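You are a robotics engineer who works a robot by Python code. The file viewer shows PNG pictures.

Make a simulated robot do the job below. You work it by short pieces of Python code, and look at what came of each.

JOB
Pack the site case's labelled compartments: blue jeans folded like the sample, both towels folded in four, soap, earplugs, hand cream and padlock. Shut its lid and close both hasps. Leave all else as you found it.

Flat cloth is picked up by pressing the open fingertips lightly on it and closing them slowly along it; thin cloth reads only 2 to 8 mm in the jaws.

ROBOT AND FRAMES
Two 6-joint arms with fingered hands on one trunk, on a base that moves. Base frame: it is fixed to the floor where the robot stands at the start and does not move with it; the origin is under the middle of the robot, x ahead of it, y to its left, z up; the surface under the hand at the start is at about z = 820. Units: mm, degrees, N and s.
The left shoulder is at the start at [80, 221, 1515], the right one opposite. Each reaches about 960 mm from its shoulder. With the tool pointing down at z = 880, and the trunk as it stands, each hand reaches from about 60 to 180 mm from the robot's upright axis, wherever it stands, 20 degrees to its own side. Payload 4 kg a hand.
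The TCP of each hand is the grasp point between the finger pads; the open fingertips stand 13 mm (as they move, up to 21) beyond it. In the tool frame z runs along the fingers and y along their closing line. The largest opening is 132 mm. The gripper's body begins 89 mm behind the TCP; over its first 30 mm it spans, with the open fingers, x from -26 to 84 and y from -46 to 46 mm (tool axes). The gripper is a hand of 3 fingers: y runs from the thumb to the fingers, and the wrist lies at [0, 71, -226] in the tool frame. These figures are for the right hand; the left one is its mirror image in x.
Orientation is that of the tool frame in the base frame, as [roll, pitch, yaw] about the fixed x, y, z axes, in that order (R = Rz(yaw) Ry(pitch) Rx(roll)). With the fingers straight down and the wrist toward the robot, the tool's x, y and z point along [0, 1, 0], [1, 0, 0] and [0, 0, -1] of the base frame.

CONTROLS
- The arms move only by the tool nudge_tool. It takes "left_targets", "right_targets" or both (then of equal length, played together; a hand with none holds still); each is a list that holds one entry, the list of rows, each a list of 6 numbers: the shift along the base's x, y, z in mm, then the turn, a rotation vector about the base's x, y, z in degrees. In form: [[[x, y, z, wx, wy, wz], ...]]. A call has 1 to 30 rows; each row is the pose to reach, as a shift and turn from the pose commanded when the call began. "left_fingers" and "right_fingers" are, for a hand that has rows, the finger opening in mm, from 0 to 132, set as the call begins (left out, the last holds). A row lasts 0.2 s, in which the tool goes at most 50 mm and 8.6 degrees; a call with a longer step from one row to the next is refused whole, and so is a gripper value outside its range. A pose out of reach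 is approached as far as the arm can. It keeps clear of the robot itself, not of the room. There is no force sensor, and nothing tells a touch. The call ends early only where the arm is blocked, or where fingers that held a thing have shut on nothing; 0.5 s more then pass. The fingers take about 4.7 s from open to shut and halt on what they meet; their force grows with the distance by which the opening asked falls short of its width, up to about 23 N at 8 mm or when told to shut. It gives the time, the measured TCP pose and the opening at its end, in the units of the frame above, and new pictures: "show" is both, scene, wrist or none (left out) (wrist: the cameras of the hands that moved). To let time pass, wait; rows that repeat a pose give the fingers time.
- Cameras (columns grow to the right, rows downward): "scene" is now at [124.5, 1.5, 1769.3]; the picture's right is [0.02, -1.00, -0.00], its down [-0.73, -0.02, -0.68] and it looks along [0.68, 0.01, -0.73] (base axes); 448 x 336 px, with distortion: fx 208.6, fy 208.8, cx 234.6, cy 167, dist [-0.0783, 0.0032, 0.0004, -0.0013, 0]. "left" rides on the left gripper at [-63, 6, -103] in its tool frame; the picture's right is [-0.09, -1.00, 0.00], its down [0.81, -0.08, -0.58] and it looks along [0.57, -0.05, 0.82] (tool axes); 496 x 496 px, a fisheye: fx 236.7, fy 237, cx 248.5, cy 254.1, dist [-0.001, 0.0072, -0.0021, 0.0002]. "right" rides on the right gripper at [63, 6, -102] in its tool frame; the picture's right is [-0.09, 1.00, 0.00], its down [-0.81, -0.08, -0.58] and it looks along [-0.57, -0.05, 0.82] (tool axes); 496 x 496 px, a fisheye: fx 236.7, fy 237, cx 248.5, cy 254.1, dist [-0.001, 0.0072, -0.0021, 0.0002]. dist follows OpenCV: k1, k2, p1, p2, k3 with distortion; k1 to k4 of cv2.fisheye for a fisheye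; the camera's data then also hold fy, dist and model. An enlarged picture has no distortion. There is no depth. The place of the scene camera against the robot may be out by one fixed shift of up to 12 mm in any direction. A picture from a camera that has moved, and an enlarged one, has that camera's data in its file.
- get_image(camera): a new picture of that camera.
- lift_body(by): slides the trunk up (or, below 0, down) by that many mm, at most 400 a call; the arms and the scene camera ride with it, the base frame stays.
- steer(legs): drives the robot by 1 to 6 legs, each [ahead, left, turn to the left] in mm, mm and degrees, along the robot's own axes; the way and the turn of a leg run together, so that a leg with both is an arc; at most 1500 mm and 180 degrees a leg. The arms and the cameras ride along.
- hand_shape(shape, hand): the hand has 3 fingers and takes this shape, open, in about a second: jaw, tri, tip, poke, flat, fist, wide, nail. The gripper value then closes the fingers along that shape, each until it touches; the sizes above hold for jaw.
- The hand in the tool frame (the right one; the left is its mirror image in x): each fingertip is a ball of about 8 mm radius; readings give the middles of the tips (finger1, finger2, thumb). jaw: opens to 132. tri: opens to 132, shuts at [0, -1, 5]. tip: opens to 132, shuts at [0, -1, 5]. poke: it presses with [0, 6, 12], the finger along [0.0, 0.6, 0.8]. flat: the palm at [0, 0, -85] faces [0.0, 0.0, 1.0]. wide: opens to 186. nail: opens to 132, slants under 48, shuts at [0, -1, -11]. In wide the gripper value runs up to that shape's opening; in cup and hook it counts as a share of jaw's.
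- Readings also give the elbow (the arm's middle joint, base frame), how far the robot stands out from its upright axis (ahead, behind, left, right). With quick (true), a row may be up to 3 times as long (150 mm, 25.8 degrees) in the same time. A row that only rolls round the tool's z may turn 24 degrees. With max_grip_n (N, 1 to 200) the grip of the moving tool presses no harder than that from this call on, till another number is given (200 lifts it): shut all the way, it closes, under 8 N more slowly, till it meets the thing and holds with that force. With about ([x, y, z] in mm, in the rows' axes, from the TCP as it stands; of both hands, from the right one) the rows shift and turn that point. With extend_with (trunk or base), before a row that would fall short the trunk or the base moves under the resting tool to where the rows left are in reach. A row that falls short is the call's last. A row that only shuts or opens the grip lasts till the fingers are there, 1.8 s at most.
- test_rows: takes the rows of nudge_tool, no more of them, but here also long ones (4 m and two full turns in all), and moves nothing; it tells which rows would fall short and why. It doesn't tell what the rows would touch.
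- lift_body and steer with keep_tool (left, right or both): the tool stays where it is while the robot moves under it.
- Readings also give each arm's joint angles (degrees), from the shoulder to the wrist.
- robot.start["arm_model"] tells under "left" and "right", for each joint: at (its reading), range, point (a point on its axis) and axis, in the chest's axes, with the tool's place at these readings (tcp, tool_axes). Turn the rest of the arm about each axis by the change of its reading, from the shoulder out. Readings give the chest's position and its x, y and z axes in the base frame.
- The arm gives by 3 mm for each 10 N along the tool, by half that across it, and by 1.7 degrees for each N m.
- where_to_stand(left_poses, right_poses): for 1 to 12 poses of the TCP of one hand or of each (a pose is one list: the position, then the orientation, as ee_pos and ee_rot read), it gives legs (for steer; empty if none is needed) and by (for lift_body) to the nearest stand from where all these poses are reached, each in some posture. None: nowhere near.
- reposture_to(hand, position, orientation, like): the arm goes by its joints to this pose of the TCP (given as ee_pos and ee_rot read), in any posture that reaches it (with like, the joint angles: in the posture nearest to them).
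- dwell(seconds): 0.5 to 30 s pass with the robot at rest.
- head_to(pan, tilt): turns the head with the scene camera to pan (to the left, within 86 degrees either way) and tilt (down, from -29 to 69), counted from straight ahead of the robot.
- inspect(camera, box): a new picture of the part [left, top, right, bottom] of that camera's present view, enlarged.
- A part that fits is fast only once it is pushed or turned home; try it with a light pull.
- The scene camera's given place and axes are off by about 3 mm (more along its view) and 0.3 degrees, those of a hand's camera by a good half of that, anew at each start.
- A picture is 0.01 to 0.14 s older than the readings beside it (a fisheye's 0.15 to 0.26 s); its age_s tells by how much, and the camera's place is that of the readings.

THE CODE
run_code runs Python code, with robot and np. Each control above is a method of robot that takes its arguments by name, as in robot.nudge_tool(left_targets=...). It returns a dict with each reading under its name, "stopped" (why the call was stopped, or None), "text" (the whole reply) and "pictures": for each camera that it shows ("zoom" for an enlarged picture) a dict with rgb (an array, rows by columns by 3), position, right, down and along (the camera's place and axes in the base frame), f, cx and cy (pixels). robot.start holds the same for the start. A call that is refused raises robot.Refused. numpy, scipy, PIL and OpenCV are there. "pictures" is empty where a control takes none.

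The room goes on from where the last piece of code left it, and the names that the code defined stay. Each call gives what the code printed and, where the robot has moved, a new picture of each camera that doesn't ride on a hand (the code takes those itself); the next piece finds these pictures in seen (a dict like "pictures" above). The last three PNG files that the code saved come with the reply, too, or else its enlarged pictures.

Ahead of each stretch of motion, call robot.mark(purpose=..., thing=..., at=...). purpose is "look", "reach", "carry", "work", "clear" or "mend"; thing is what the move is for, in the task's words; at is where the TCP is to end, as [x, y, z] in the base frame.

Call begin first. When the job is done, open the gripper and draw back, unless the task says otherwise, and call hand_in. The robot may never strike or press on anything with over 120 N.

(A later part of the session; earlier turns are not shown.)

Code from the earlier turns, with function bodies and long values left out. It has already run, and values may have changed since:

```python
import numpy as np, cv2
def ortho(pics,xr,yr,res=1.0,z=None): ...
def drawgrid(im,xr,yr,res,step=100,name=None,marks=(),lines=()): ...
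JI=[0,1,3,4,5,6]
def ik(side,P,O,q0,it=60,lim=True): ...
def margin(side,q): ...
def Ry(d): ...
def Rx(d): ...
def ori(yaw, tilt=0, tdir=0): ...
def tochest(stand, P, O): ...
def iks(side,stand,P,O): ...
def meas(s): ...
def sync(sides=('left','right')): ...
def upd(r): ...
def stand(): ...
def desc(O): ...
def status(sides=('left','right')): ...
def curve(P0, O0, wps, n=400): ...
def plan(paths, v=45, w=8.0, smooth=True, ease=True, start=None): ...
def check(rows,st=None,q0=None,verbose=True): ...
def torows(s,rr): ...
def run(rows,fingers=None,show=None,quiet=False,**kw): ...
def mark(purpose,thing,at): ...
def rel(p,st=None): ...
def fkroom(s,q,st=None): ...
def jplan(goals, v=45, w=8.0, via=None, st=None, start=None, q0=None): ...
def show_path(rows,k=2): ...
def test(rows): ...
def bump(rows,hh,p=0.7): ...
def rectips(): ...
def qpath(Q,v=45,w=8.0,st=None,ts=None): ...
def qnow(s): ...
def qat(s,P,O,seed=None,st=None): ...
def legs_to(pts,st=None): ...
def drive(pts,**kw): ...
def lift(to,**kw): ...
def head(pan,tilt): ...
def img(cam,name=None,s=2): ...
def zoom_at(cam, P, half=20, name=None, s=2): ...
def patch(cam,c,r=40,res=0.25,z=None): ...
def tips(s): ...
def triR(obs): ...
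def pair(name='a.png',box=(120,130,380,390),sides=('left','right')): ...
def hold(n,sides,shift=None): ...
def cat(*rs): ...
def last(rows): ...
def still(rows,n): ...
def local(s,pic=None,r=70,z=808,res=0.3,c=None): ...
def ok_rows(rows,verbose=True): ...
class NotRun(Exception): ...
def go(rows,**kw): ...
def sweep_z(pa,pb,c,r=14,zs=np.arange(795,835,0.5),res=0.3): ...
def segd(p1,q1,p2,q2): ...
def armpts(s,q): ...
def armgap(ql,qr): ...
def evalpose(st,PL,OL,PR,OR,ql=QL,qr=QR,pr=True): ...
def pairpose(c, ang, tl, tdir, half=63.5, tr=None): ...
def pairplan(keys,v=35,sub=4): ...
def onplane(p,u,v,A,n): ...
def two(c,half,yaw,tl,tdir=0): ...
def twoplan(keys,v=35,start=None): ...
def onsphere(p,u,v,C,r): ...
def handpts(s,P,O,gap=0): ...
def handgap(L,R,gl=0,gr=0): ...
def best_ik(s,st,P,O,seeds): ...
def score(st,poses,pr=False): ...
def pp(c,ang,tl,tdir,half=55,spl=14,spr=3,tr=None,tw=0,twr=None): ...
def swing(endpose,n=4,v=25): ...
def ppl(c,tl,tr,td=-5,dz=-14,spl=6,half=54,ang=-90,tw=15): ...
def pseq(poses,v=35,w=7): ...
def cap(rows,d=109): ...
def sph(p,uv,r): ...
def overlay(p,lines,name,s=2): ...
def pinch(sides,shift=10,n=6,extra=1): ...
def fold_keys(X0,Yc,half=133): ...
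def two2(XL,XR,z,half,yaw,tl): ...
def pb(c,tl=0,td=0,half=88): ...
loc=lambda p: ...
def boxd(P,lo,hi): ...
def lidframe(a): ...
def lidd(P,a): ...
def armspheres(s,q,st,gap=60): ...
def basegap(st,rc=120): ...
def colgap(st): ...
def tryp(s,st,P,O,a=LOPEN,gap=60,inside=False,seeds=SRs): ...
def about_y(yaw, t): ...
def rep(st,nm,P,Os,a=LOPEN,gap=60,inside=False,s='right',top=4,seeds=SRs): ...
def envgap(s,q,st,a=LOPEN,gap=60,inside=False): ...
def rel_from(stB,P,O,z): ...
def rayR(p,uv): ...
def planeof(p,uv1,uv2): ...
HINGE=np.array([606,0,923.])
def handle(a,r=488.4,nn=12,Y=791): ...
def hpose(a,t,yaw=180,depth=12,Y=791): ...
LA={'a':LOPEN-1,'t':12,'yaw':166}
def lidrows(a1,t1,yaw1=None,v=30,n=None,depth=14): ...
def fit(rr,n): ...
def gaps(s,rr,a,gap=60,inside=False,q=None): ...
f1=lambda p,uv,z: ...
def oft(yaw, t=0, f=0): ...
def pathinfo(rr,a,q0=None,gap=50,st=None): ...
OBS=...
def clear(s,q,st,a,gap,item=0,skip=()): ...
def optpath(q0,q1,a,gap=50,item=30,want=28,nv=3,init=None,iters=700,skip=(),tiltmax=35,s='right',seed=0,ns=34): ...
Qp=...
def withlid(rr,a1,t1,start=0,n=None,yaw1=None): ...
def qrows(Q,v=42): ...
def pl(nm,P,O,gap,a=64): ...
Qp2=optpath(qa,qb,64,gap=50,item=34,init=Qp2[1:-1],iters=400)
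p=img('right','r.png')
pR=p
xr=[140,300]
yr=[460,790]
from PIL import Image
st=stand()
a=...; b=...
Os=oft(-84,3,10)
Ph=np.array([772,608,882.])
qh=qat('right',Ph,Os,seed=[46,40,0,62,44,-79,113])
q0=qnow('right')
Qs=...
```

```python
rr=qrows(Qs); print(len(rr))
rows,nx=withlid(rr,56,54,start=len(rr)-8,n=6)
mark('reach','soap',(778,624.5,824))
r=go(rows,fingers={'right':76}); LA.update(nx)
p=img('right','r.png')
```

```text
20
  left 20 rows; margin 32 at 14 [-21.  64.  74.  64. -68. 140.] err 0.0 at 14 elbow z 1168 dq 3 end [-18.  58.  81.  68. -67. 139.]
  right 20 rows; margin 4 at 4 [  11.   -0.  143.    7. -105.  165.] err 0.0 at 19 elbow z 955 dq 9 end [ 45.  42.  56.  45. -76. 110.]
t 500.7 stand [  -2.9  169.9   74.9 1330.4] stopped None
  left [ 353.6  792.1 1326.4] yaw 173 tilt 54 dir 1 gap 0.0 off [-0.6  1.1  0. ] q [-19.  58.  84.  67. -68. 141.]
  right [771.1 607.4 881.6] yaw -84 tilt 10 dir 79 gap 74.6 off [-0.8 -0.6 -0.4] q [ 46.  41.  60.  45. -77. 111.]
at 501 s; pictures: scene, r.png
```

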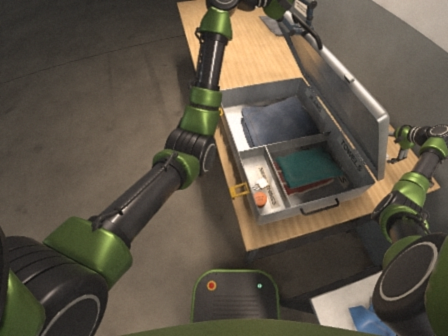

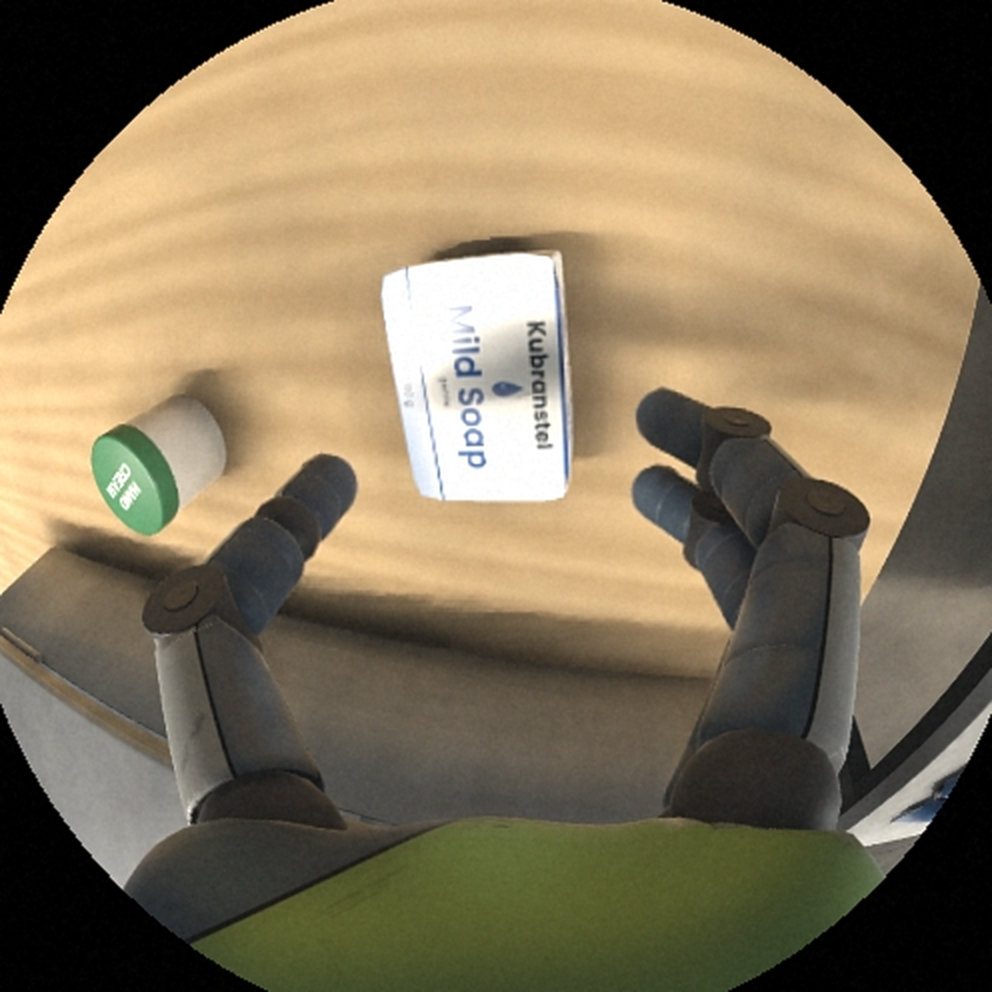

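```python
pS=p
xr=[700,850]; yr=[560,690]
a=np.array(drawgrid(ortho([pS],xr,yr,0.25,831),xr,yr,0.25,20,marks=tips('right')))
xr2=[660,810]; yr2=[750,880]
b=np.array(drawgrid(ortho([pS],xr2,yr2,0.25,856.5),xr2,yr2,0.25,20))
Image.fromarray(np.hstack([b,a])).save('o.png')
```

```text
at 501 s; pictures: o.png
```

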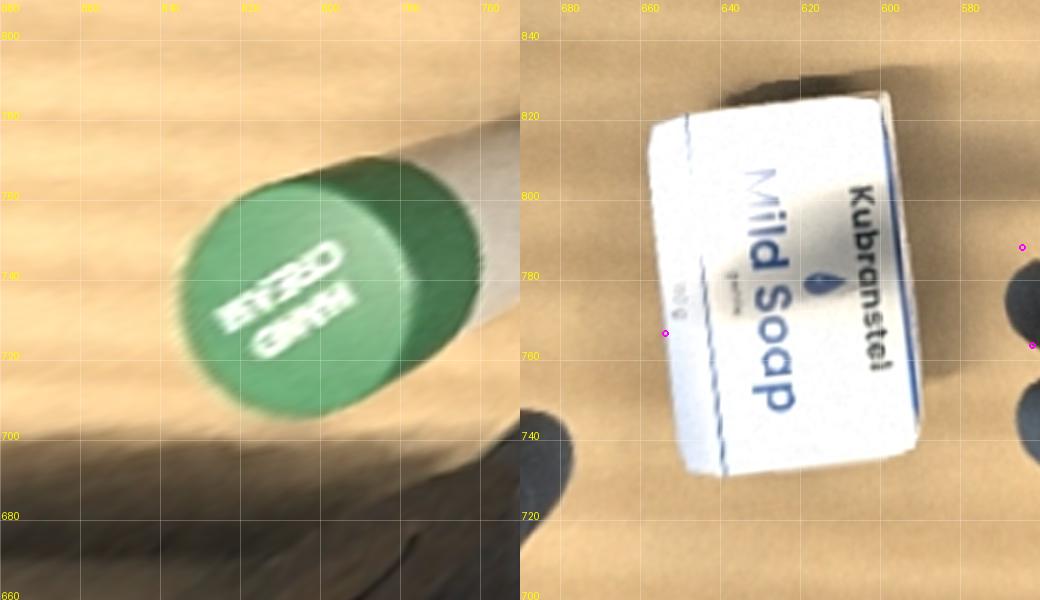

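```python
Og=oft(-84,3,7); Pg=np.array([779,625,823.5])
b=tryp('right',st,Pg,Og,56,74); print(b[0].round(),b[1],b[2])
mark('reach','soap',Pg)
r=go(plan({'right':[((778,622,850),Og),(Pg,Og)]},v=[22,12]))
p=img('right','r.png')
print(tips('right'))
```

```text
[ 43.  49.   0.  35.  45. -65. 102.] 32.57373559311264 {'lid': np.float64(31.87990959445426), 'wall': np.float64(152.97170514424056), 'white': np.float64(235.85016630082976), 'table': np.float64(179.46546279425957), 'case': np.float64(124.74356497691326)}
  right 4 rows; margin 33 at 3 [ 43.  49.  35.  45. -65. 102.] err 0.0 at 1 elbow z 1093 dq 12 end [ 43.  49.  35.  45. -65. 102.]
t 502.0 stand [  -2.9  169.9   74.9 1330.4] stopped None
  right [778.2 624.5 823.1] yaw -84 tilt 8 dir 72 gap 74.6 off [-0.8 -0.5 -0.4] q [ 44.  46.  41.  44. -67. 104.]
[[795.3 581.  813.4]
 [770.7 578.3 812.1]
 [773.8 671.  824.4]]
at 502 s; pictures: scene, r.png
```

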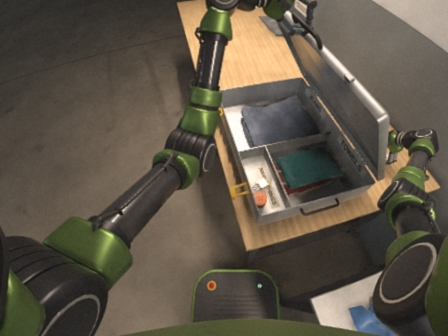

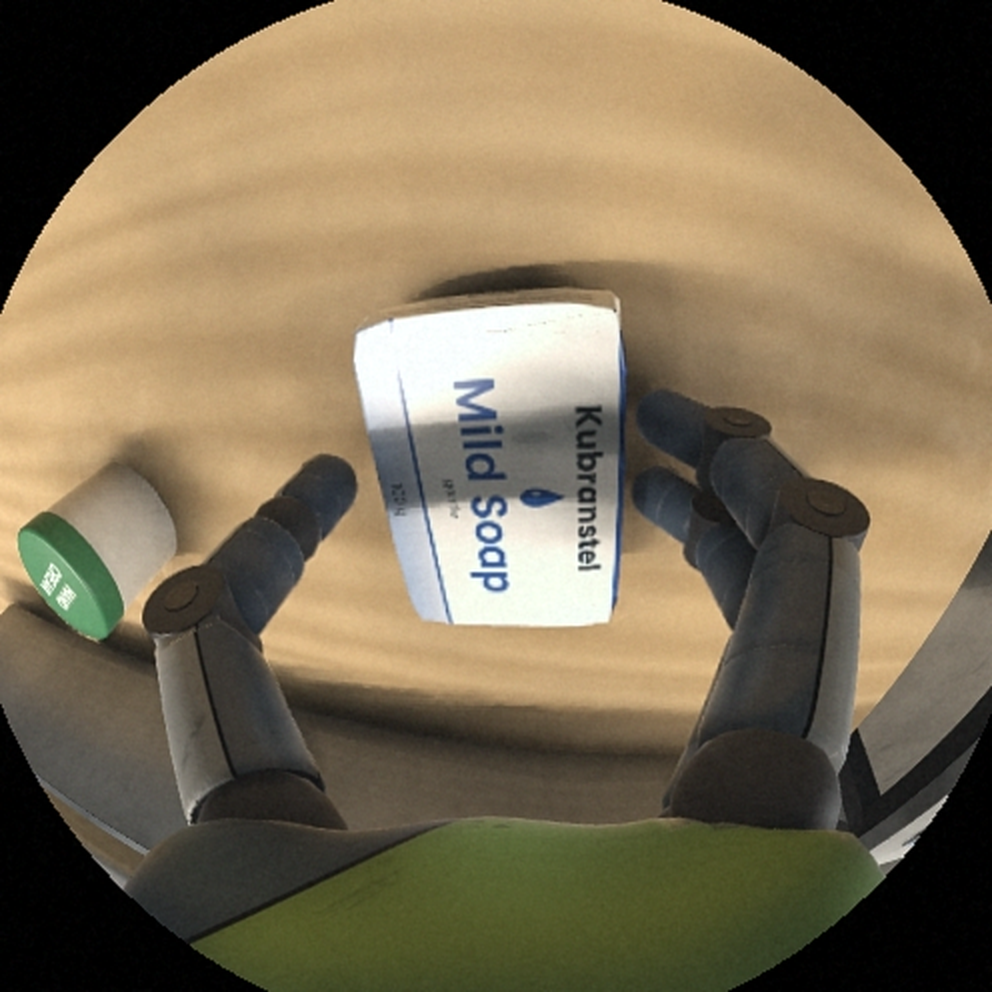

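```python
r=go(hold(1,['right']),fingers={'right':44},max_grip_n=13)
print(tips('right'))
mark('carry','soap',(215,698,827))
r=go(plan({'right':[((778,622,845),Og),((772,606,882),oft(-84,3,9))]},v=[15,30]))
p=img('right','r.png')
```

```text
right 1 rows; margin 33 at 0 [ 43.  49.  35.  45. -65. 102.] err 0.0 at 0 elbow z 1114 dq 6 end [ 43.  49.  35.  45. -65. 102.]
t 503.2 stand [  -2.9  169.9   74.9 1330.4] stopped None
  right [778.  624.6 822.5] yaw -84 tilt 8 dir 72 gap 57.6 off [-1.  -0.4 -1. ] q [ 44.  46.  41.  44. -67. 104.]
[[794.  588.6 813.7]
 [770.1 586.8 812.8]
 [773.6 660.6 823.8]]
  right 3 rows; margin 37 at 0 [ 43.  48.  39.  44. -67. 104.] err 0.0 at 1 elbow z 1080 dq 10 end [ 45.  42.  56.  44. -76. 111.]
t 504.4 stand [  -2.9  169.9   74.9 1330.4] stopped None
  right [770.1 605.1 881.3] yaw -84 tilt 10 dir 77 gap 57.6 off [-1.9 -0.9 -0.7] q [ 45.  41.  60.  44. -78. 112.]
at 504 s; pictures: scene, r.png
```

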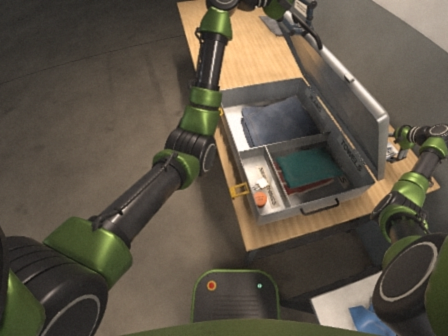

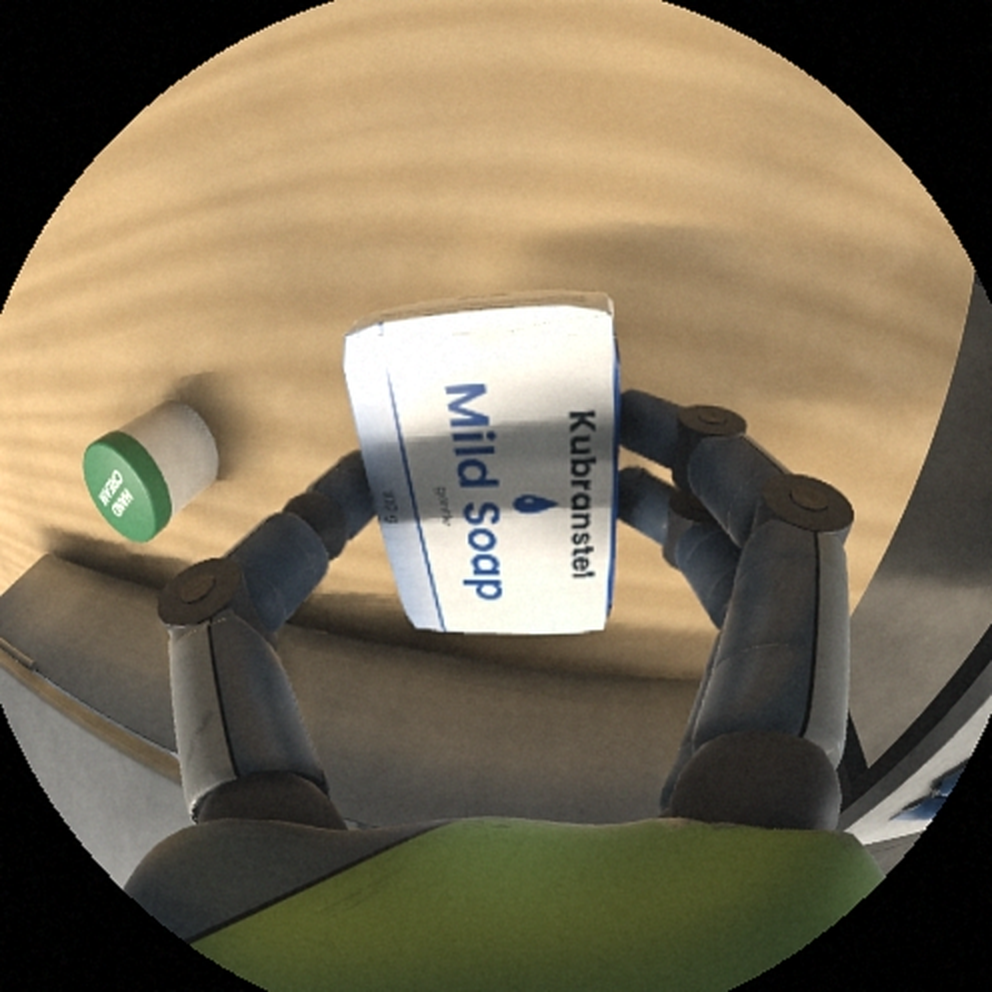

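```python
OBS.pop('soap',None)
Op=oft(-78,3,9)
Ph=np.array([219,682,905.]); qh=qat('right',Ph,Op,seed=[-13,5,0,115,11,-75,166]); print(qh.round())
Qs2=optpath(qnow('right'),qh,[56,60,64,64,64,64],gap=58,item=46,init=[[54,15,108,26,-95,139],[42,-3,141,12,-109,152],[7,3,140,9,-106,164]],iters=1100)
```

```text
[-15.   7.   0. 116.   7. -74. 168.]
cost 752 clearance 22 margin 3 ends 30 13
   [ 45.  42.  56.  44. -76. 111.] [772. 606. 882.] tilt 9
   [ 56.  16. 105.  31. -99. 143.] [654. 399. 901.] tilt 8
   [  46.   -5.  142.   11. -110.  166.] [475. 336. 945.] tilt 12
   [   7.    6.  144.    6. -112.  166.] [ 365.  507. 1011.] tilt 6
   [-15.   7. 116.   7. -74. 168.] [219. 682. 905.] tilt 9
at 504 s; pictures: none, as the robot has not moved
```

```python
rr=qrows(Qs2); print(len(rr))
rows,nx=withlid(rr,64,48,start=2,n=6)
mark('carry','soap',(215,698,827))
r=go(rows); LA.update(nx)
p=img('right','r.png'); pH=p
xr=[140,300]; yr=[540,790]
a=np.array(drawgrid(ortho([p],xr,yr,0.3,804),xr,yr,0.3,20)); b=np.array(drawgrid(ortho([p],xr,yr,0.3,871),xr,yr,0.3,20,marks=tips('right')))
Image.fromarray(np.vstack([a,b])).save('o.png')
```

```text
23
  left 23 rows; margin 32 at 4 [-21.  64.  74.  64. -68. 140.] err 0.0 at 5 elbow z 1168 dq 3 end [-24.  70.  66.  61. -67. 139.]
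  right 23 rows; margin 3 at 15 [  11.    5.  144.    6. -112.  166.] err 0.0 at 1 elbow z 954 dq 9 end [-15.   7. 116.   7. -74. 168.]
t 510.4 stand [  -2.9  169.9   74.9 1330.4] stopped None
  left [ 411.8  792.4 1357.6] yaw 173 tilt 48 dir 0 gap 0.0 off [-1.3  1.4 -0.3] q [-24.  69.  69.  60. -68. 140.]
  right [218.1 680.9 904.2] yaw -78 tilt 9 dir 83 gap 57.2 off [-0.9 -1.1 -0.8] q [-16.   6. 118.   7. -75. 168.]
at 510 s; pictures: scene, r.png, o.png
```

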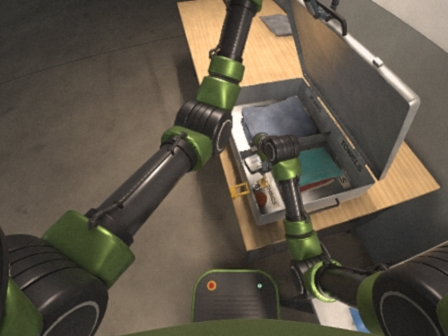

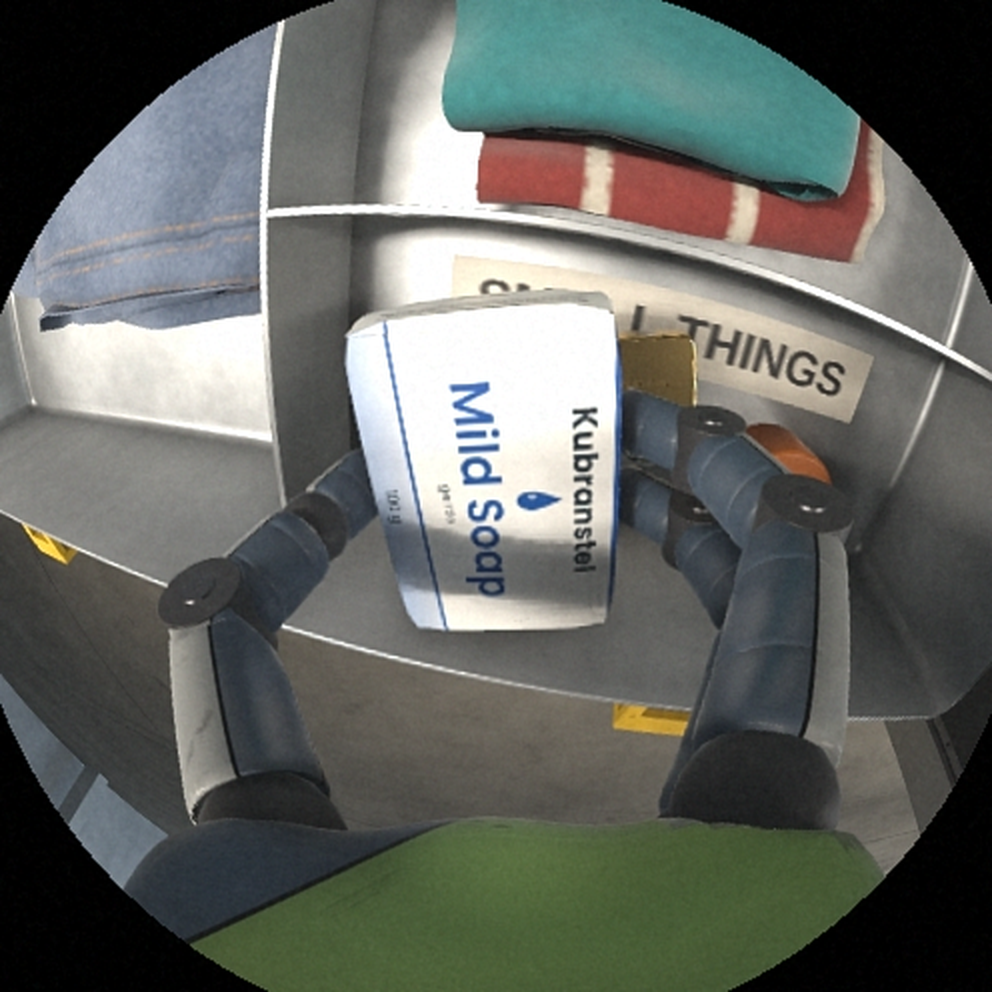

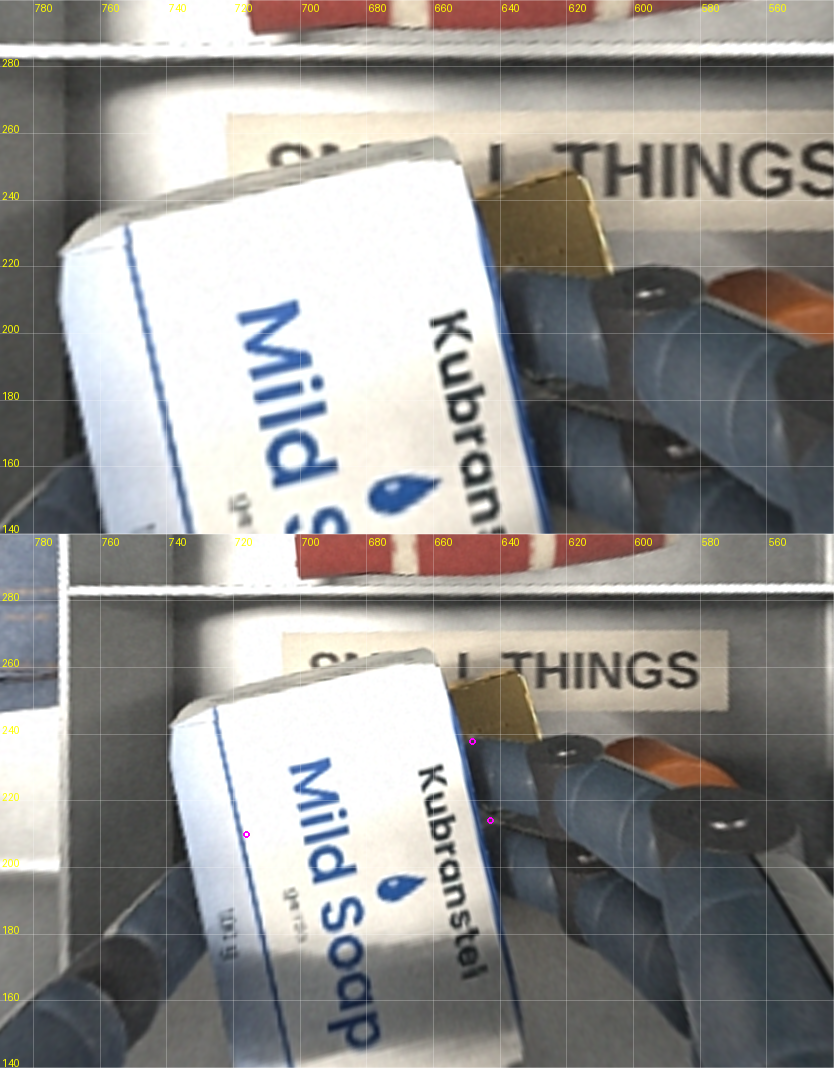

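```python
Pp=np.array([216,699.5,827.3]); pl('p',Pp,Op,64)
mark('carry','soap',Pp)
r=go(plan({'right':[((217,694,868),Op),((216,699,840),Op),(Pp,Op)]},v=[24,16,8]))
print(tips('right'))
p=img('right','r.png')
```

```text
p [216.  699.5 827.3] (array([-16.,   5., 104.,   7., -61., 167.]), {'case': 4})
  right 5 rows; margin 4 at 0 [-15.   6. 112.   7. -70. 168.] err 0.0 at 0 elbow z 961 dq 6 end [-16.   5. 104.   7. -61. 167.]
t 511.7 stand [  -2.9  169.9   74.9 1330.6] stopped None
  right [215.1 698.6 829.5] yaw -78 tilt 9 dir 83 gap 57.2 off [-0.9 -0.9  2.2] q [-16.   4. 106.   7. -62. 167.]
[[234.8 666.  820.2]
 [211.1 662.  818.3]
 [208.6 733.9 830.2]]
at 512 s; pictures: scene, r.png
```

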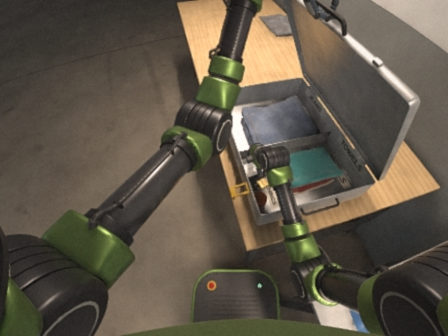

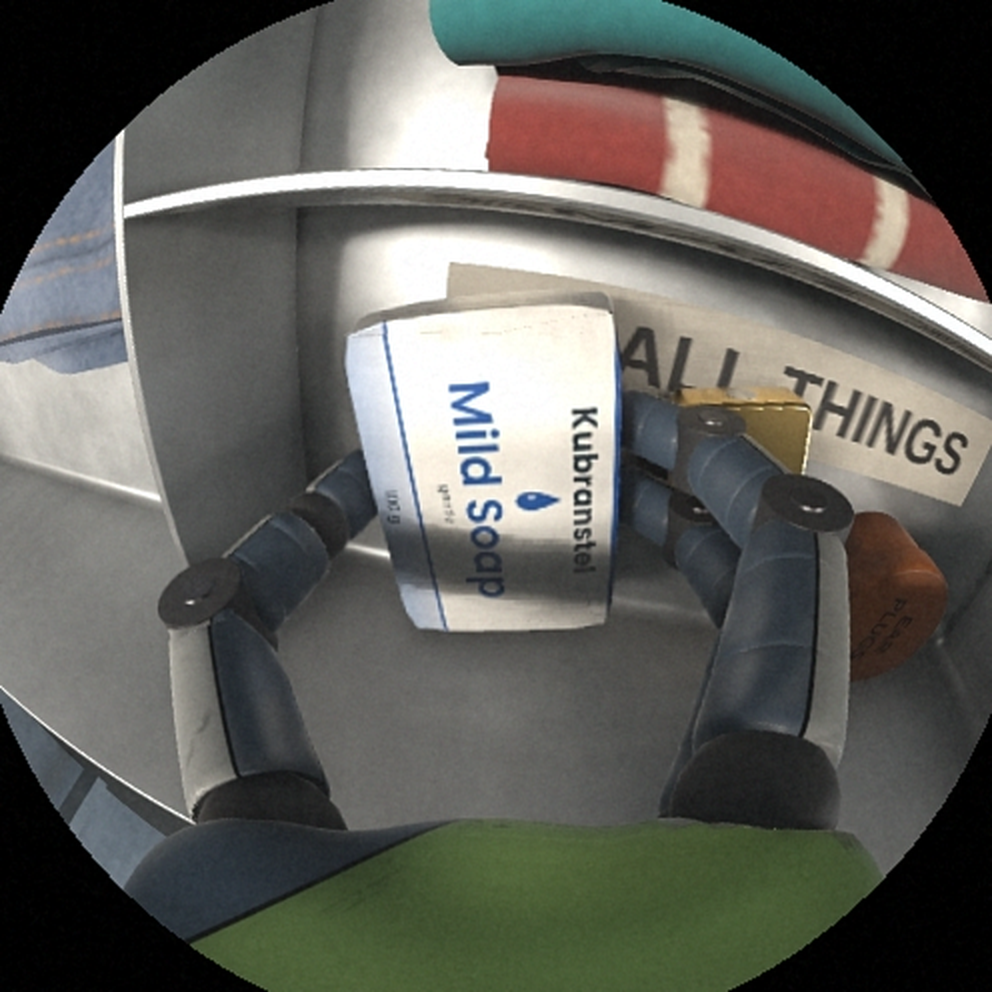

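```python
mark('clear','soap',(232,660,935))
r=go(hold(2,['right']),fingers={'right':66})
print(tips('right'))
r=go(plan({'right':[((216,698.5,850),Op),((220,688,888),Op),((236,655,938),oft(-77,2,7))]},v=[13,25,35]))
p=img('right','r.png'); pA=p
xr=[140,300]; yr=[470,790]
a=np.array(drawgrid(ortho([p],xr,yr,0.35,804),xr,yr,0.35,20)); b=np.array(drawgrid(ortho([p],xr,yr,0.35,834),xr,yr,0.35,20))
Image.fromarray(np.vstack([a,b])).save('o.png')
```

```text
right 2 rows; margin 5 at 0 [-16.   5. 104.   7. -61. 167.] err 0.0 at 0 elbow z 961 dq 2 end [-16.   5. 104.   7. -61. 167.]
t 512.9 stand [  -2.9  169.9   74.9 1330.4] stopped None
  right [215.2 698.5 826.8] yaw -78 tilt 9 dir 83 gap 64.9 off [-0.8 -1.  -0.5] q [-16.   4. 106.   7. -61. 167.]
[[235.6 662.  815.8]
 [211.1 657.4 814.8]
 [207.2 739.3 828.6]]
  right 6 rows; margin 4 at 3 [-15.   6. 114.   7. -72. 168.] err 0.0 at 5 elbow z 961 dq 6 end [-12.   7. 123.  10. -84. 167.]
t 514.7 stand [  -2.9  169.9   74.9 1330.4] stopped None
  right [235.5 654.3 937.2] yaw -77 tilt 7 dir 87 gap 65.3 off [-0.5 -0.7 -0.8] q [-12.   6. 124.  10. -84. 166.]
at 515 s; pictures: scene, r.png, o.png
```

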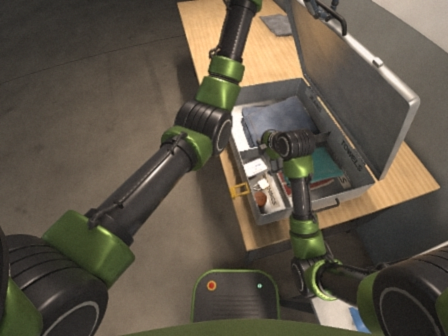

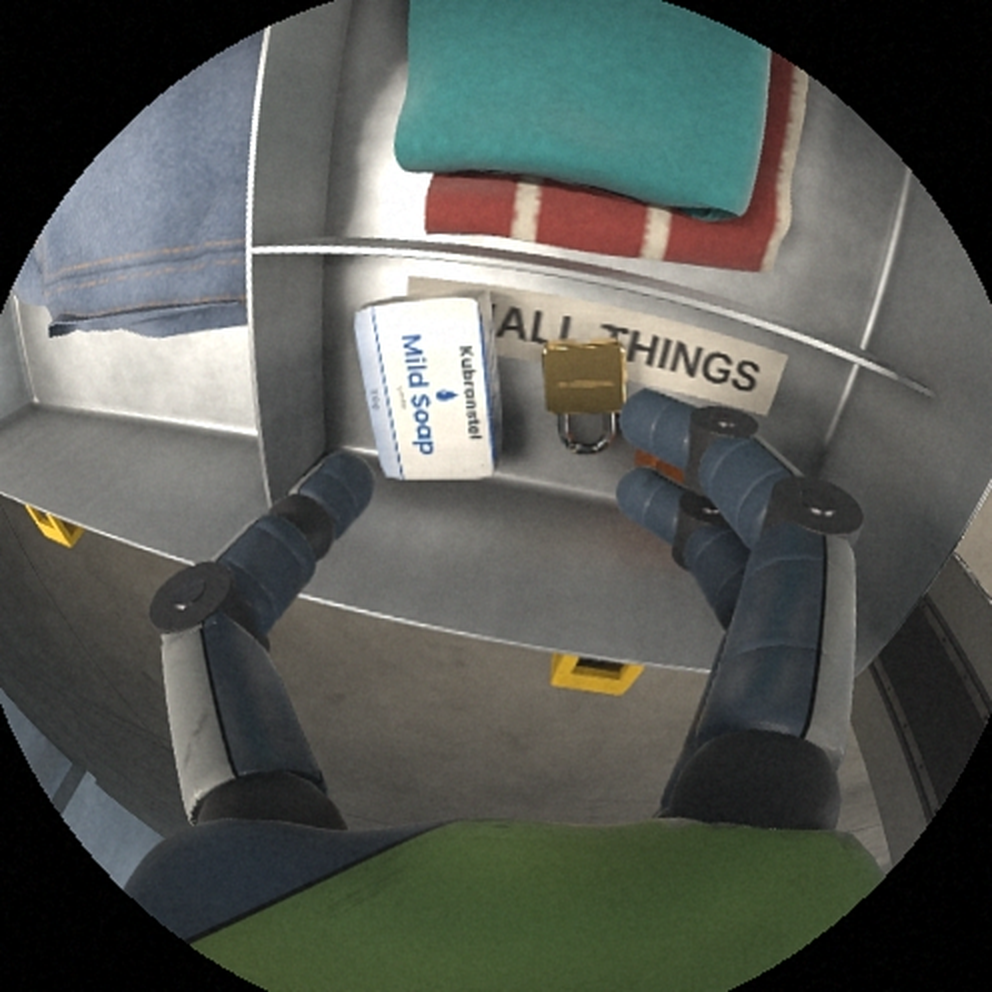

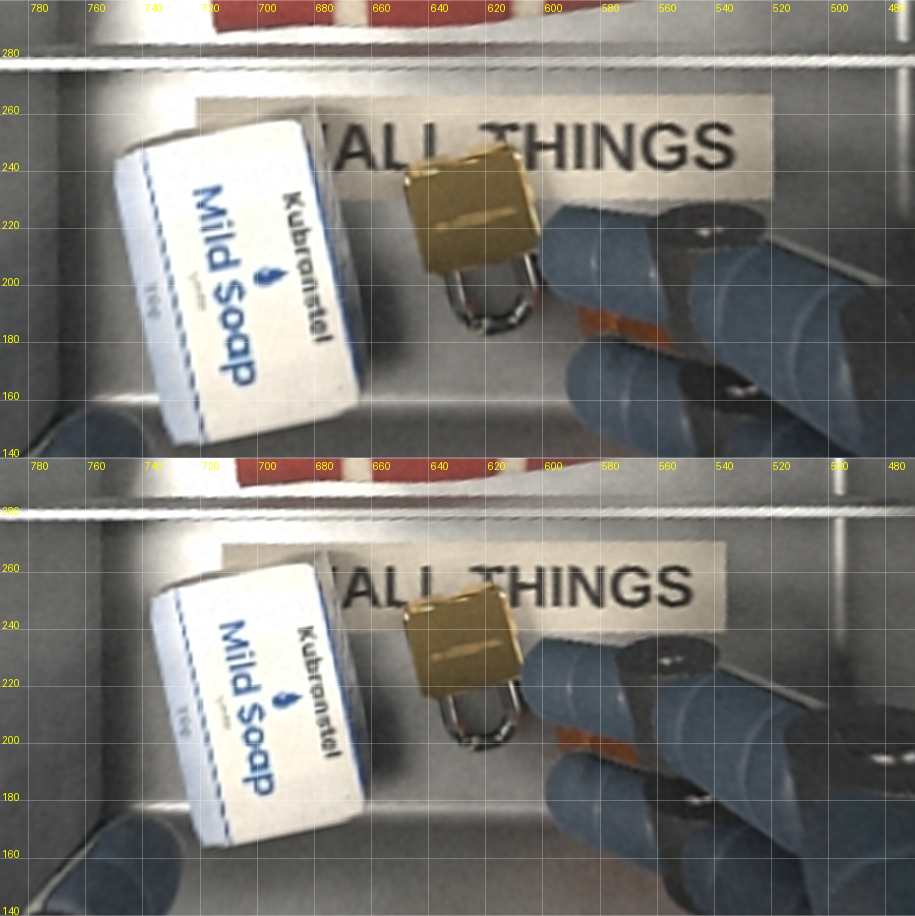

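```python
st=stand(); res=[]
Pj=np.array([735,806,842.])
for cz in (1330,1305,1280):
    s2=(st[0],st[1],st[2],cz)
    for yaw in (-95,-80,-65,-50):
        for t in (10,18,25,32):
            for f in (0,8,16,24):
                O=oft(yaw,t,f)
                q,e=ik('right',*tochest(s2,Pj,O),[40,50,0,30,45,-55,100],it=120)
                if e<0.5:
                    m=margin('right',q); ds=[envgap('right',q,s2,a,76)['lid'] for a in (35,25,15)]
                    res.append((cz,yaw,t,f,round(m),[round(d) for d in ds],q[JI].round()))
for r_ in res:
    if r_[4]>=12 and r_[5][2]>20: print(r_)
```

```text
(1330, -95, 18, 16, 14, [12, 28, 30], array([ 25.,  57.,  16.,  45., -23., 106.]))
(1330, -80, 25, 16, 22, [0, 24, 26], array([ 27.,  53.,  24.,  55., -32.,  86.]))
(1330, -65, 32, 8, 18, [9, 19, 23], array([ 27.,  55.,  20.,  55., -39.,  70.]))
(1330, -65, 32, 16, 20, [7, 25, 28], array([ 29.,  52.,  22.,  67., -41.,  63.]))
(1330, -65, 32, 24, 16, [12, 22, 23], array([ 31.,  53.,  18.,  82., -43.,  52.]))
(1305, -95, 10, 24, 28, [-12, 18, 37], array([ 29.,  51.,  30.,  56., -34., 105.]))
(1305, -95, 18, 16, 30, [-24, 7, 30], array([ 25.,  52.,  32.,  33., -31., 120.]))
(1305, -95, 25, 8, 22, [-25, 16, 21], array([ 22.,  56.,  24.,  14., -28., 131.]))
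(1305, -80, 18, 16, 16, [11, 44, 48], array([ 29.,  58.,  18.,  55., -39.,  89.]))
(1305, -80, 18, 24, 25, [-5, 24, 37], array([ 30.,  52.,  27.,  65., -41.,  85.]))
(1305, -80, 25, 8, 24, [-16, 20, 28], array([ 25.,  55.,  26.,  36., -37., 102.]))
(1305, -80, 25, 16, 33, [-28, 2, 26], array([ 27.,  49.,  35.,  47., -37.,  96.]))
(1305, -65, 32, 8, 31, [-23, 9, 23], array([ 27.,  50.,  33.,  47., -45.,  80.]))
(1305, -65, 32, 16, 33, [-24, 4, 25], array([ 29.,  48.,  35.,  59., -45.,  74.]))
(1280, -95, 10, 16, 26, [-16, 14, 46], array([ 28.,  56.,  28.,  40., -39., 119.]))
(1280, -95, 18, 8, 23, [-24, 15, 39], array([ 24.,  59.,  25.,  22., -36., 128.]))
(1280, -80, 18, 8, 13, [9, 42, 47], array([ 27.,  64.,  15.,  41., -41., 100.]))
(1280, -80, 18, 16, 30, [-19, 9, 38], array([ 29.,  54.,  32.,  48., -44., 100.]))
(1280, -80, 25, 0, 18, [-15, 22, 26], array([ 23.,  61.,  20.,  24., -40., 109.]))
(1280, -80, 25, 8, 33, [-37, -8, 23], array([ 25.,  53.,  35.,  32., -43., 107.]))
(1280, -65, 25, 8, 25, [-12, 18, 40], array([ 28.,  57.,  27.,  46., -51.,  85.]))
(1280, -65, 25, 16, 28, [-13, 15, 41], array([ 30.,  54.,  30.,  57., -51.,  80.]))
(1280, -65, 25, 24, 28, [-12, 11, 32], array([ 32.,  52.,  30.,  68., -52.,  73.]))
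(1280, -50, 32, 0, 26, [-14, 14, 27], array([ 28.,  56.,  28.,  44., -58.,  69.]))
(1280, -50, 32, 8, 24, [-4, 23, 38], array([ 30.,  56.,  26.,  55., -58.,  64.]))
(1280, -50, 32, 16, 17, [12, 40, 49], array([ 32.,  58.,  19.,  66., -58.,  57.]))
at 515 s; pictures: none, as the robot has not moved
```

```python
def fine(cz,yaw,t,f,P=Pj,al=(30,25,20,15)):
    s2=(st[0],st[1],st[2],cz); O=oft(yaw,t,f)
    q,e=ik('right',*tochest(s2,np.array(P,float),O),[30,52,0,30,50,-35,95],it=200)
    return e,q,round(margin('right',q)),[round(envgap('right',q,s2,a,76)['lid']) for a in al]
for cz in (1330,1315,1300):
  for yaw,t,f in [(-95,18,16),(-90,20,16),(-88,22,13),(-85,22,14),(-85,25,12),(-80,25,12),(-80,25,16),(-90,18,18),(-85,20,18),(-88,18,12),(-85,20,10)]:
    e,q,m,d=fine(cz,yaw,t,f,(735,806,843))
    if e<0.5: print(cz,yaw,t,f,m,d,q[JI].round())
print()
for t,f in [(18,16),(20,16),(22,13),(25,12),(25,16),(20,10)]:
    for yaw in (-84,-80,-76):
        O=oft(yaw,t,f); b=tryp('right',st,np.array([249,577,846.]),O,64,68,True)
        if b: print(t,f,yaw,b[0][JI].round(),round(b[1]),{k:round(v) for k,v in b[2].items() if v<80})
        else: print(t,f,yaw,None)
```

```text
1330 -95 18 16 16 [29, 29, 30, 30] [ 25.  57.  18.  44. -24. 108.]
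1330 -90 20 16 18 [25, 29, 29, 30] [ 26.  55.  20.  48. -27. 100.]
1330 -88 22 13 12 [25, 27, 29, 31] [ 25.  58.  14.  47. -26.  97.]
1330 -85 22 14 14 [27, 29, 31, 33] [ 26.  58.  16.  52. -29.  92.]
1330 -85 25 12 19 [19, 21, 23, 26] [ 25.  55.  21.  43. -28.  99.]
1330 -80 25 12 16 [23, 25, 27, 29] [ 26.  57.  18.  51. -31.  88.]
1330 -80 25 16 23 [17, 25, 26, 27] [ 27.  52.  25.  55. -33.  86.]
1330 -90 18 18 17 [30, 31, 31, 33] [ 27.  56.  19.  54. -28.  96.]
1330 -85 20 18 17 [31, 31, 32, 33] [ 27.  55.  19.  58. -31.  88.]
1315 -95 18 16 26 [1, 19, 30, 30] [ 25.  53.  28.  36. -29. 117.]
1315 -90 20 16 27 [1, 18, 29, 30] [ 26.  52.  29.  41. -31. 109.]
1315 -88 22 13 25 [3, 22, 29, 31] [ 25.  53.  27.  37. -32. 108.]
1315 -85 22 14 25 [5, 23, 31, 33] [ 26.  53.  27.  43. -33. 102.]
1315 -85 25 12 28 [-3, 14, 23, 26] [ 25.  52.  30.  37. -32. 106.]
1315 -80 25 12 26 [4, 21, 27, 30] [ 26.  53.  28.  43. -36.  96.]
1315 -80 25 16 30 [-3, 13, 26, 27] [ 27.  50.  32.  49. -36.  93.]
1315 -90 18 18 27 [5, 21, 31, 33] [ 27.  52.  29.  46. -32. 105.]
1315 -85 20 18 27 [7, 23, 32, 33] [ 27.  52.  29.  51. -34.  97.]
1300 -95 18 16 32 [-12, 2, 18, 30] [ 25.  51.  34.  32. -32. 121.]
1300 -90 20 16 33 [-14, 2, 17, 30] [ 26.  51.  35.  37. -34. 113.]
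1300 -88 22 13 31 [-12, 3, 20, 31] [ 25.  52.  33.  34. -35. 113.]
1300 -85 22 14 31 [-9, 5, 21, 33] [ 26.  51.  33.  39. -37. 107.]
1300 -85 25 12 33 [-17, -1, 14, 26] [ 25.  50.  35.  33. -36. 110.]
1300 -80 25 12 32 [-11, 4, 20, 30] [ 26.  51.  34.  40. -39. 101.]
1300 -80 25 16 35 [-18, -3, 12, 27] [ 27.  49.  37.  45. -38.  98.]
1300 -90 18 18 32 [-11, 5, 20, 33] [ 27.  51.  34.  42. -35. 110.]
1300 -85 20 18 32 [-10, 5, 21, 33] [ 27.  50.  34.  46. -37. 102.]
1300 -88 18 12 22 [9, 28, 40, 42] [ 26.  57.  24.  38. -36. 110.]
1300 -85 20 10 21 [11, 31, 37, 39] [ 26.  58.  23.  37. -37. 107.]

18 16 -84 [-23. -18. 126. 160.  53.   2.] 4 {'white': 42, 'case': 4}
18 16 -80 None
18 16 -76 [-19. -19. 127.  -7. -50. 168.] 4 {'white': 47, 'case': -1}
20 16 -84 [-25. -18. 125. 157.  53.   4.] 7 {'white': 40, 'case': 4}
20 16 -80 [-23. -19. 126. 163.  51.  -3.] 1 {'white': 42, 'case': 1}
20 16 -76 [-21. -19. 127. -11. -49. 170.] 2 {'white': 45, 'case': -1}
22 13 -84 [-27. -16. 125. 155.  57.   3.] 9 {'white': 39, 'case': 4}
22 13 -80 [-25. -17. 125. 160.  55.  -3.] 4 {'white': 40, 'case': 1}
22 13 -76 [-23. -18. 126. -14. -53. 171.] 1 {'white': 42, 'case': -2}
25 12 -84 [-29. -15. 123. 151.  59.   4.] 10 {'white': 37, 'case': 4}
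25 12 -80 [-27. -16. 124. 155.  57.  -1.] 9 {'white': 38, 'case': 1}
25 12 -76 [-25. -17. 125. 160.  54.  -7.] 4 {'white': 40, 'case': -2}
25 16 -84 [-29. -17. 124. 148.  54.   8.] 8 {'white': 36, 'case': 4}
25 16 -80 [-27. -19. 125. 153.  51.   2.] 6 {'white': 38, 'case': 1}
25 16 -76 [-25. -20. 126. 159.  49.  -4.] 5 {'white': 40, 'case': -1}
20 10 -84 [-25. -14. 125. 159.  61.  -0.] 5 {'white': 40, 'case': 4}
20 10 -80 [-23. -15. 125. 164.  59.  -6.] 0 {'white': 41, 'case': 1}
20 10 -76 [-22. -16. 126. -11. -58. 168.] 4 {'white': 43, 'case': -2}
at 515 s; pictures: none, as the robot has not moved
```

```python
print(robot.start['arm_model']['right'].keys() if isinstance(robot.start['arm_model']['right'],dict) else '')
am=robot.start['arm_model']['right']
try: print([j['range'] for j in am['joints']])
except Exception as e: print(am)
for t,f,yaw in [(18,16,-77),(16,14,-77),(15,13,-78),(12,13,-78),(10,14,-78)]:
    O=oft(yaw,t,f); P=np.array([249,577,846.])
    q,e=ik('right',*tochest(st,P,O),[-19,-17,0,127,-5,-52,166],it=200,lim=False); d=envgap('right',q,st,64,68,True)
    rr=plan({'right':[((247,582,915),O),(P,O)]},v=45)['right']
    r=robot.test_rows(right_targets=[torows('right',rr)])
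    print(t,f,yaw,q[JI].round(),{k:round(v) for k,v in d.items() if v<80},r['text'][:260].replace('\n',' '))
```

```text
dict_keys(['at', 'range', 'point', 'axis', 'slides', 'tcp', 'tool_axes'])
{'at': [9.84, 38.92, 0.0, 37.67, -7.01, -115.93, -10.61], 'range': [[-107.0, 107.0], [-66.0, 124.0], [0.0, 0.0], [2.0, 147.0], [-164.0, 164.0], [-115.0, 115.0], [-172.0, 172.0]], 'point': [[74.0, -220.5, 104.1], [74.3, -220.5, 0.5], [144.3, -232.6, -86.8], [336.5, -265.8, -266.5], [433.0, -282.5, -328.4], [656.1, -321.2, -381.5], [611.4, -321.2, -435.4]], 'axis': [[0.0037, -0.0002, -1.0], [-0.1708, -0.9853, -0.0004], [0.0, 0.0, 0.0], [-0.1708, -0.9853, -0.0004], [0.9593, -0.1662, -0.2283], [-0.1421, -0.9827, 0.1184], [-0.639, -0.0003, -0.7692]], 'slides': [False, False, False, False, False, False, False], 'tcp': [586.5, -321.3, -607.5], 'tool_axes': [[0.0005, 1.0, -0.0008], [1.0, -0.0005, 0.005], [0.005, -0.0008, -1.0]]}
18 16 -77 [-20. -19. 127.  -9. -50. 169.] {'white': 46, 'case': -1} every row is in reach right fingertips at the last pose, as now bent (base frame): [[527.0, 296.0, 834.0], [507.0, 306.0, 826.0], [545.0, 375.0, 854.0]]
16 14 -77 [-18. -18. 127.  -5. -54. 167.] {'white': 47, 'case': -1} every row is in reach right fingertips at the last pose, as now bent (base frame): [[527.0, 296.0, 835.0], [506.0, 306.0, 828.0], [545.0, 376.0, 852.0]]
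15 13 -78 [-18. -17. 127.  -5. -55. 168.] {'white': 46, 'case': 0} every row is in reach right fingertips at the last pose, as now bent (base frame): [[526.0, 296.0, 835.0], [505.0, 306.0, 829.0], [546.0, 376.0, 852.0]]
12 13 -78 [-16. -17. 127.   0. -56. 165.] {'white': 48, 'case': -1} every row is in reach right fingertips at the last pose, as now bent (base frame): [[526.0, 296.0, 834.0], [505.0, 306.0, 829.0], [546.0, 376.0, 852.0]]
10 14 -78 [-14. -17. 127.   4. -56. 164.] {'white': 51, 'case': -1} every row is in reach right fingertips at the last pose, as now bent (base frame): [[526.0, 296.0, 833.0], [505.0, 306.0, 829.0], [546.0, 376.0, 852.0]]
at 515 s; pictures: scene
```

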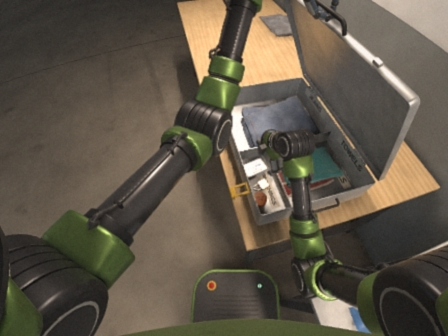

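```python
for yaw,t,f in [(-92,18,16),(-92,19,15),(-95,18,15),(-90,20,15)]:
    for P in [(735,806,840),(728,798,872),(730,770,885)]:
        e,q,m,d=fine(1330.4,yaw,t,f,P,(35,30,25,20)); print(yaw,t,f,P,round(e,1),m,d,q[JI].round())
```

```text
-92 18 16 (735, 806, 840) 1.7 12 [18, 29, 29, 30] [ 26.  58.  14.  52. -25.  98.]
-92 18 16 (728, 798, 872) 0.0 38 [-17, 1, 16, 33] [ 26.  48.  40.  34. -37. 119.]
-92 18 16 (730, 770, 885) 0.0 50 [-23, -8, 7, 22] [ 28.  42.  52.  31. -43. 122.]
-92 19 15 (735, 806, 840) 1.7 12 [17, 28, 28, 29] [ 26.  58.  14.  48. -24. 100.]
-92 19 15 (728, 798, 872) 0.0 38 [-18, 0, 15, 32] [ 26.  48.  40.  31. -36. 120.]
-92 19 15 (730, 770, 885) 0.0 49 [-25, -9, 6, 21] [ 27.  42.  52.  29. -43. 123.]
-95 18 15 (735, 806, 840) 2.7 13 [15, 28, 28, 29] [ 25.  58.  15.  44. -23. 107.]
-95 18 15 (728, 798, 872) 0.0 38 [-19, -1, 15, 32] [ 25.  48.  40.  28. -35. 125.]
-95 18 15 (730, 770, 885) 0.0 44 [-25, -10, 5, 20] [ 27.  43.  52.  26. -42. 128.]
-90 20 15 (735, 806, 840) 0.8 10 [22, 27, 28, 28] [ 26.  59.  12.  53. -24.  94.]
-90 20 15 (728, 798, 872) 0.0 38 [-19, -2, 15, 31] [ 26.  48.  40.  33. -37. 117.]
-90 20 15 (730, 770, 885) 0.0 51 [-25, -10, 5, 20] [ 28.  42.  53.  31. -44. 120.]
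at 515 s; pictures: none, as the robot has not moved
```

```python
Oj=oft(-92,18,15); Phj=np.array([730,796,876.])
qh=qat('right',Phj,Oj,seed=[26,48,0,40,34,-37,119]); print(qh.round())
al=[64,64,64,64,64,58,40,22,15,15,15]
Qj=optpath(qnow('right'),qh,al,gap=76,item=0,init=[[9,3,142,7,-104,166],[42,-3,141,12,-109,152],[54,15,108,26,-95,139],[42,36,66,36,-66,120]],iters=1200,ns=44)
rr=qrows(Qj); print(len(rr))
for z in (842,839,835):
    sub=rr[1::2]+[rr[-1],(np.array([735,806,z]),Oj)]
    r=robot.test_rows(right_targets=[torows('right',sub)]); print(z,r['text'][:400])
```

```text
[ 26.  48.   0.  40.  32. -38. 120.]
cost 529 clearance 18 margin 5 ends 50 11
   [-12.   7. 123.  10. -84. 167.] [236. 655. 938.] tilt 7
   [   8.    2.  142.   -5. -109.  165.] [396. 481. 985.] tilt 13
   [  39.   -3.  141.    7. -107.  151.] [505. 359. 956.] tilt 14
   [ 56.  13. 108.  28. -87. 150.] [669. 412. 897.] tilt 6
   [ 41.  35.  68.  42. -62. 134.] [740. 650. 893.] tilt 18
   [ 26.  48.  40.  32. -38. 120.] [730. 796. 876.] tilt 23
25
842 every row is in reach
right fingertips at the last pose, as now bent (base frame): [[1047.0, 214.0, 830.0], [1030.0, 229.0, 823.0], [1085.0, 286.0, 849.0]]
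839 every row is in reach
right fingertips at the last pose, as now bent (base frame): [[1047.0, 214.0, 827.0], [1030.0, 229.0, 820.0], [1085.0, 286.0, 846.0]]
835 every row is in reach
right fingertips at the last pose, as now bent (base frame): [[1047.0, 214.0, 823.0], [1030.0, 229.0, 816.0], [1085.0, 286.0, 842.0]]
at 515 s; pictures: scene
```

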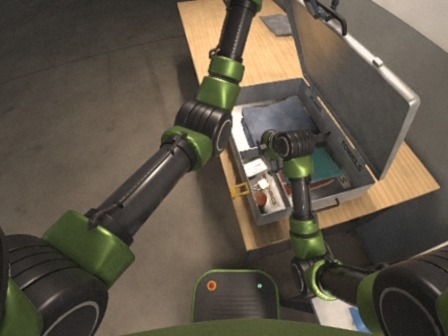

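```python
def lidang(P,O):
    H=P-O[:,2]*14-HINGE; return np.degrees(np.arctan2(H[2],-H[0]))-np.degrees(np.arctan2(12,488.4))
def rowcheck(rows,gap,item=0,skip=()):
    q=qnow('right'); out=[]
    for (P,O),L in zip(rows['right'],rows['left']):
        q,e=ik('right',*tochest(st,P,O),q,it=60,lim=False); a=lidang(*L)
        out.append((round(a),round(clear('right',q,st,a,gap,item,skip)[0])))
    print(out)
rr=qrows(Qj,v=38); print(len(rr))
for start,n in [(8,14),(9,14),(10,14),(11,14)]:
    rows,nx=withlid(rr,15,74,start=start,n=n); rowcheck(rows,76)
ok_rows(rows)
```

```text
27
[(64, 59), (64, 69), (64, 60), (64, 49), (64, 49), (64, 57), (64, 38), (64, 28), (62, 25), (59, 14), (56, 35), (52, 36), (48, 30), (44, 28), (40, 41), (35, 50), (31, 62), (27, 65), (23, 64), (20, 63), (17, 63), (15, 63), (15, 61), (15, 45), (15, 27), (15, 21), (15, 11)]
[(64, 59), (64, 69), (64, 60), (64, 49), (64, 49), (64, 57), (64, 38), (64, 28), (64, 28), (62, 21), (59, 36), (56, 36), (52, 30), (48, 28), (44, 41), (40, 50), (35, 62), (31, 65), (27, 64), (23, 63), (20, 63), (17, 63), (15, 61), (15, 45), (15, 27), (15, 21), (15, 11)]
[(64, 59), (64, 69), (64, 60), (64, 49), (64, 49), (64, 57), (64, 38), (64, 28), (64, 28), (64, 28), (62, 37), (59, 36), (56, 30), (52, 28), (48, 41), (44, 50), (40, 62), (35, 65), (31, 63), (27, 63), (23, 63), (20, 63), (17, 61), (15, 45), (15, 27), (15, 21), (15, 11)]
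[(64, 59), (64, 69), (64, 60), (64, 49), (64, 49), (64, 57), (64, 38), (64, 28), (64, 28), (64, 28), (64, 39), (62, 36), (59, 30), (56, 28), (52, 41), (48, 50), (44, 62), (40, 65), (35, 61), (31, 63), (27, 63), (23, 63), (20, 61), (17, 45), (15, 27), (15, 21), (15, 11)]
  left 27 rows; margin 32 at 12 [-21.  63.  75.  64. -68. 140.] err 0.0 at 18 elbow z 993 dq 6 end [  2.  20.  86. 111. -75.  97.]
  right 27 rows; margin 5 at 6 [  10.    1.  142.   -5. -109.  164.] err 0.0 at 24 elbow z 954 dq 9 end [ 26.  48.  40.  32. -38. 120.]
at 515 s; pictures: scene
```

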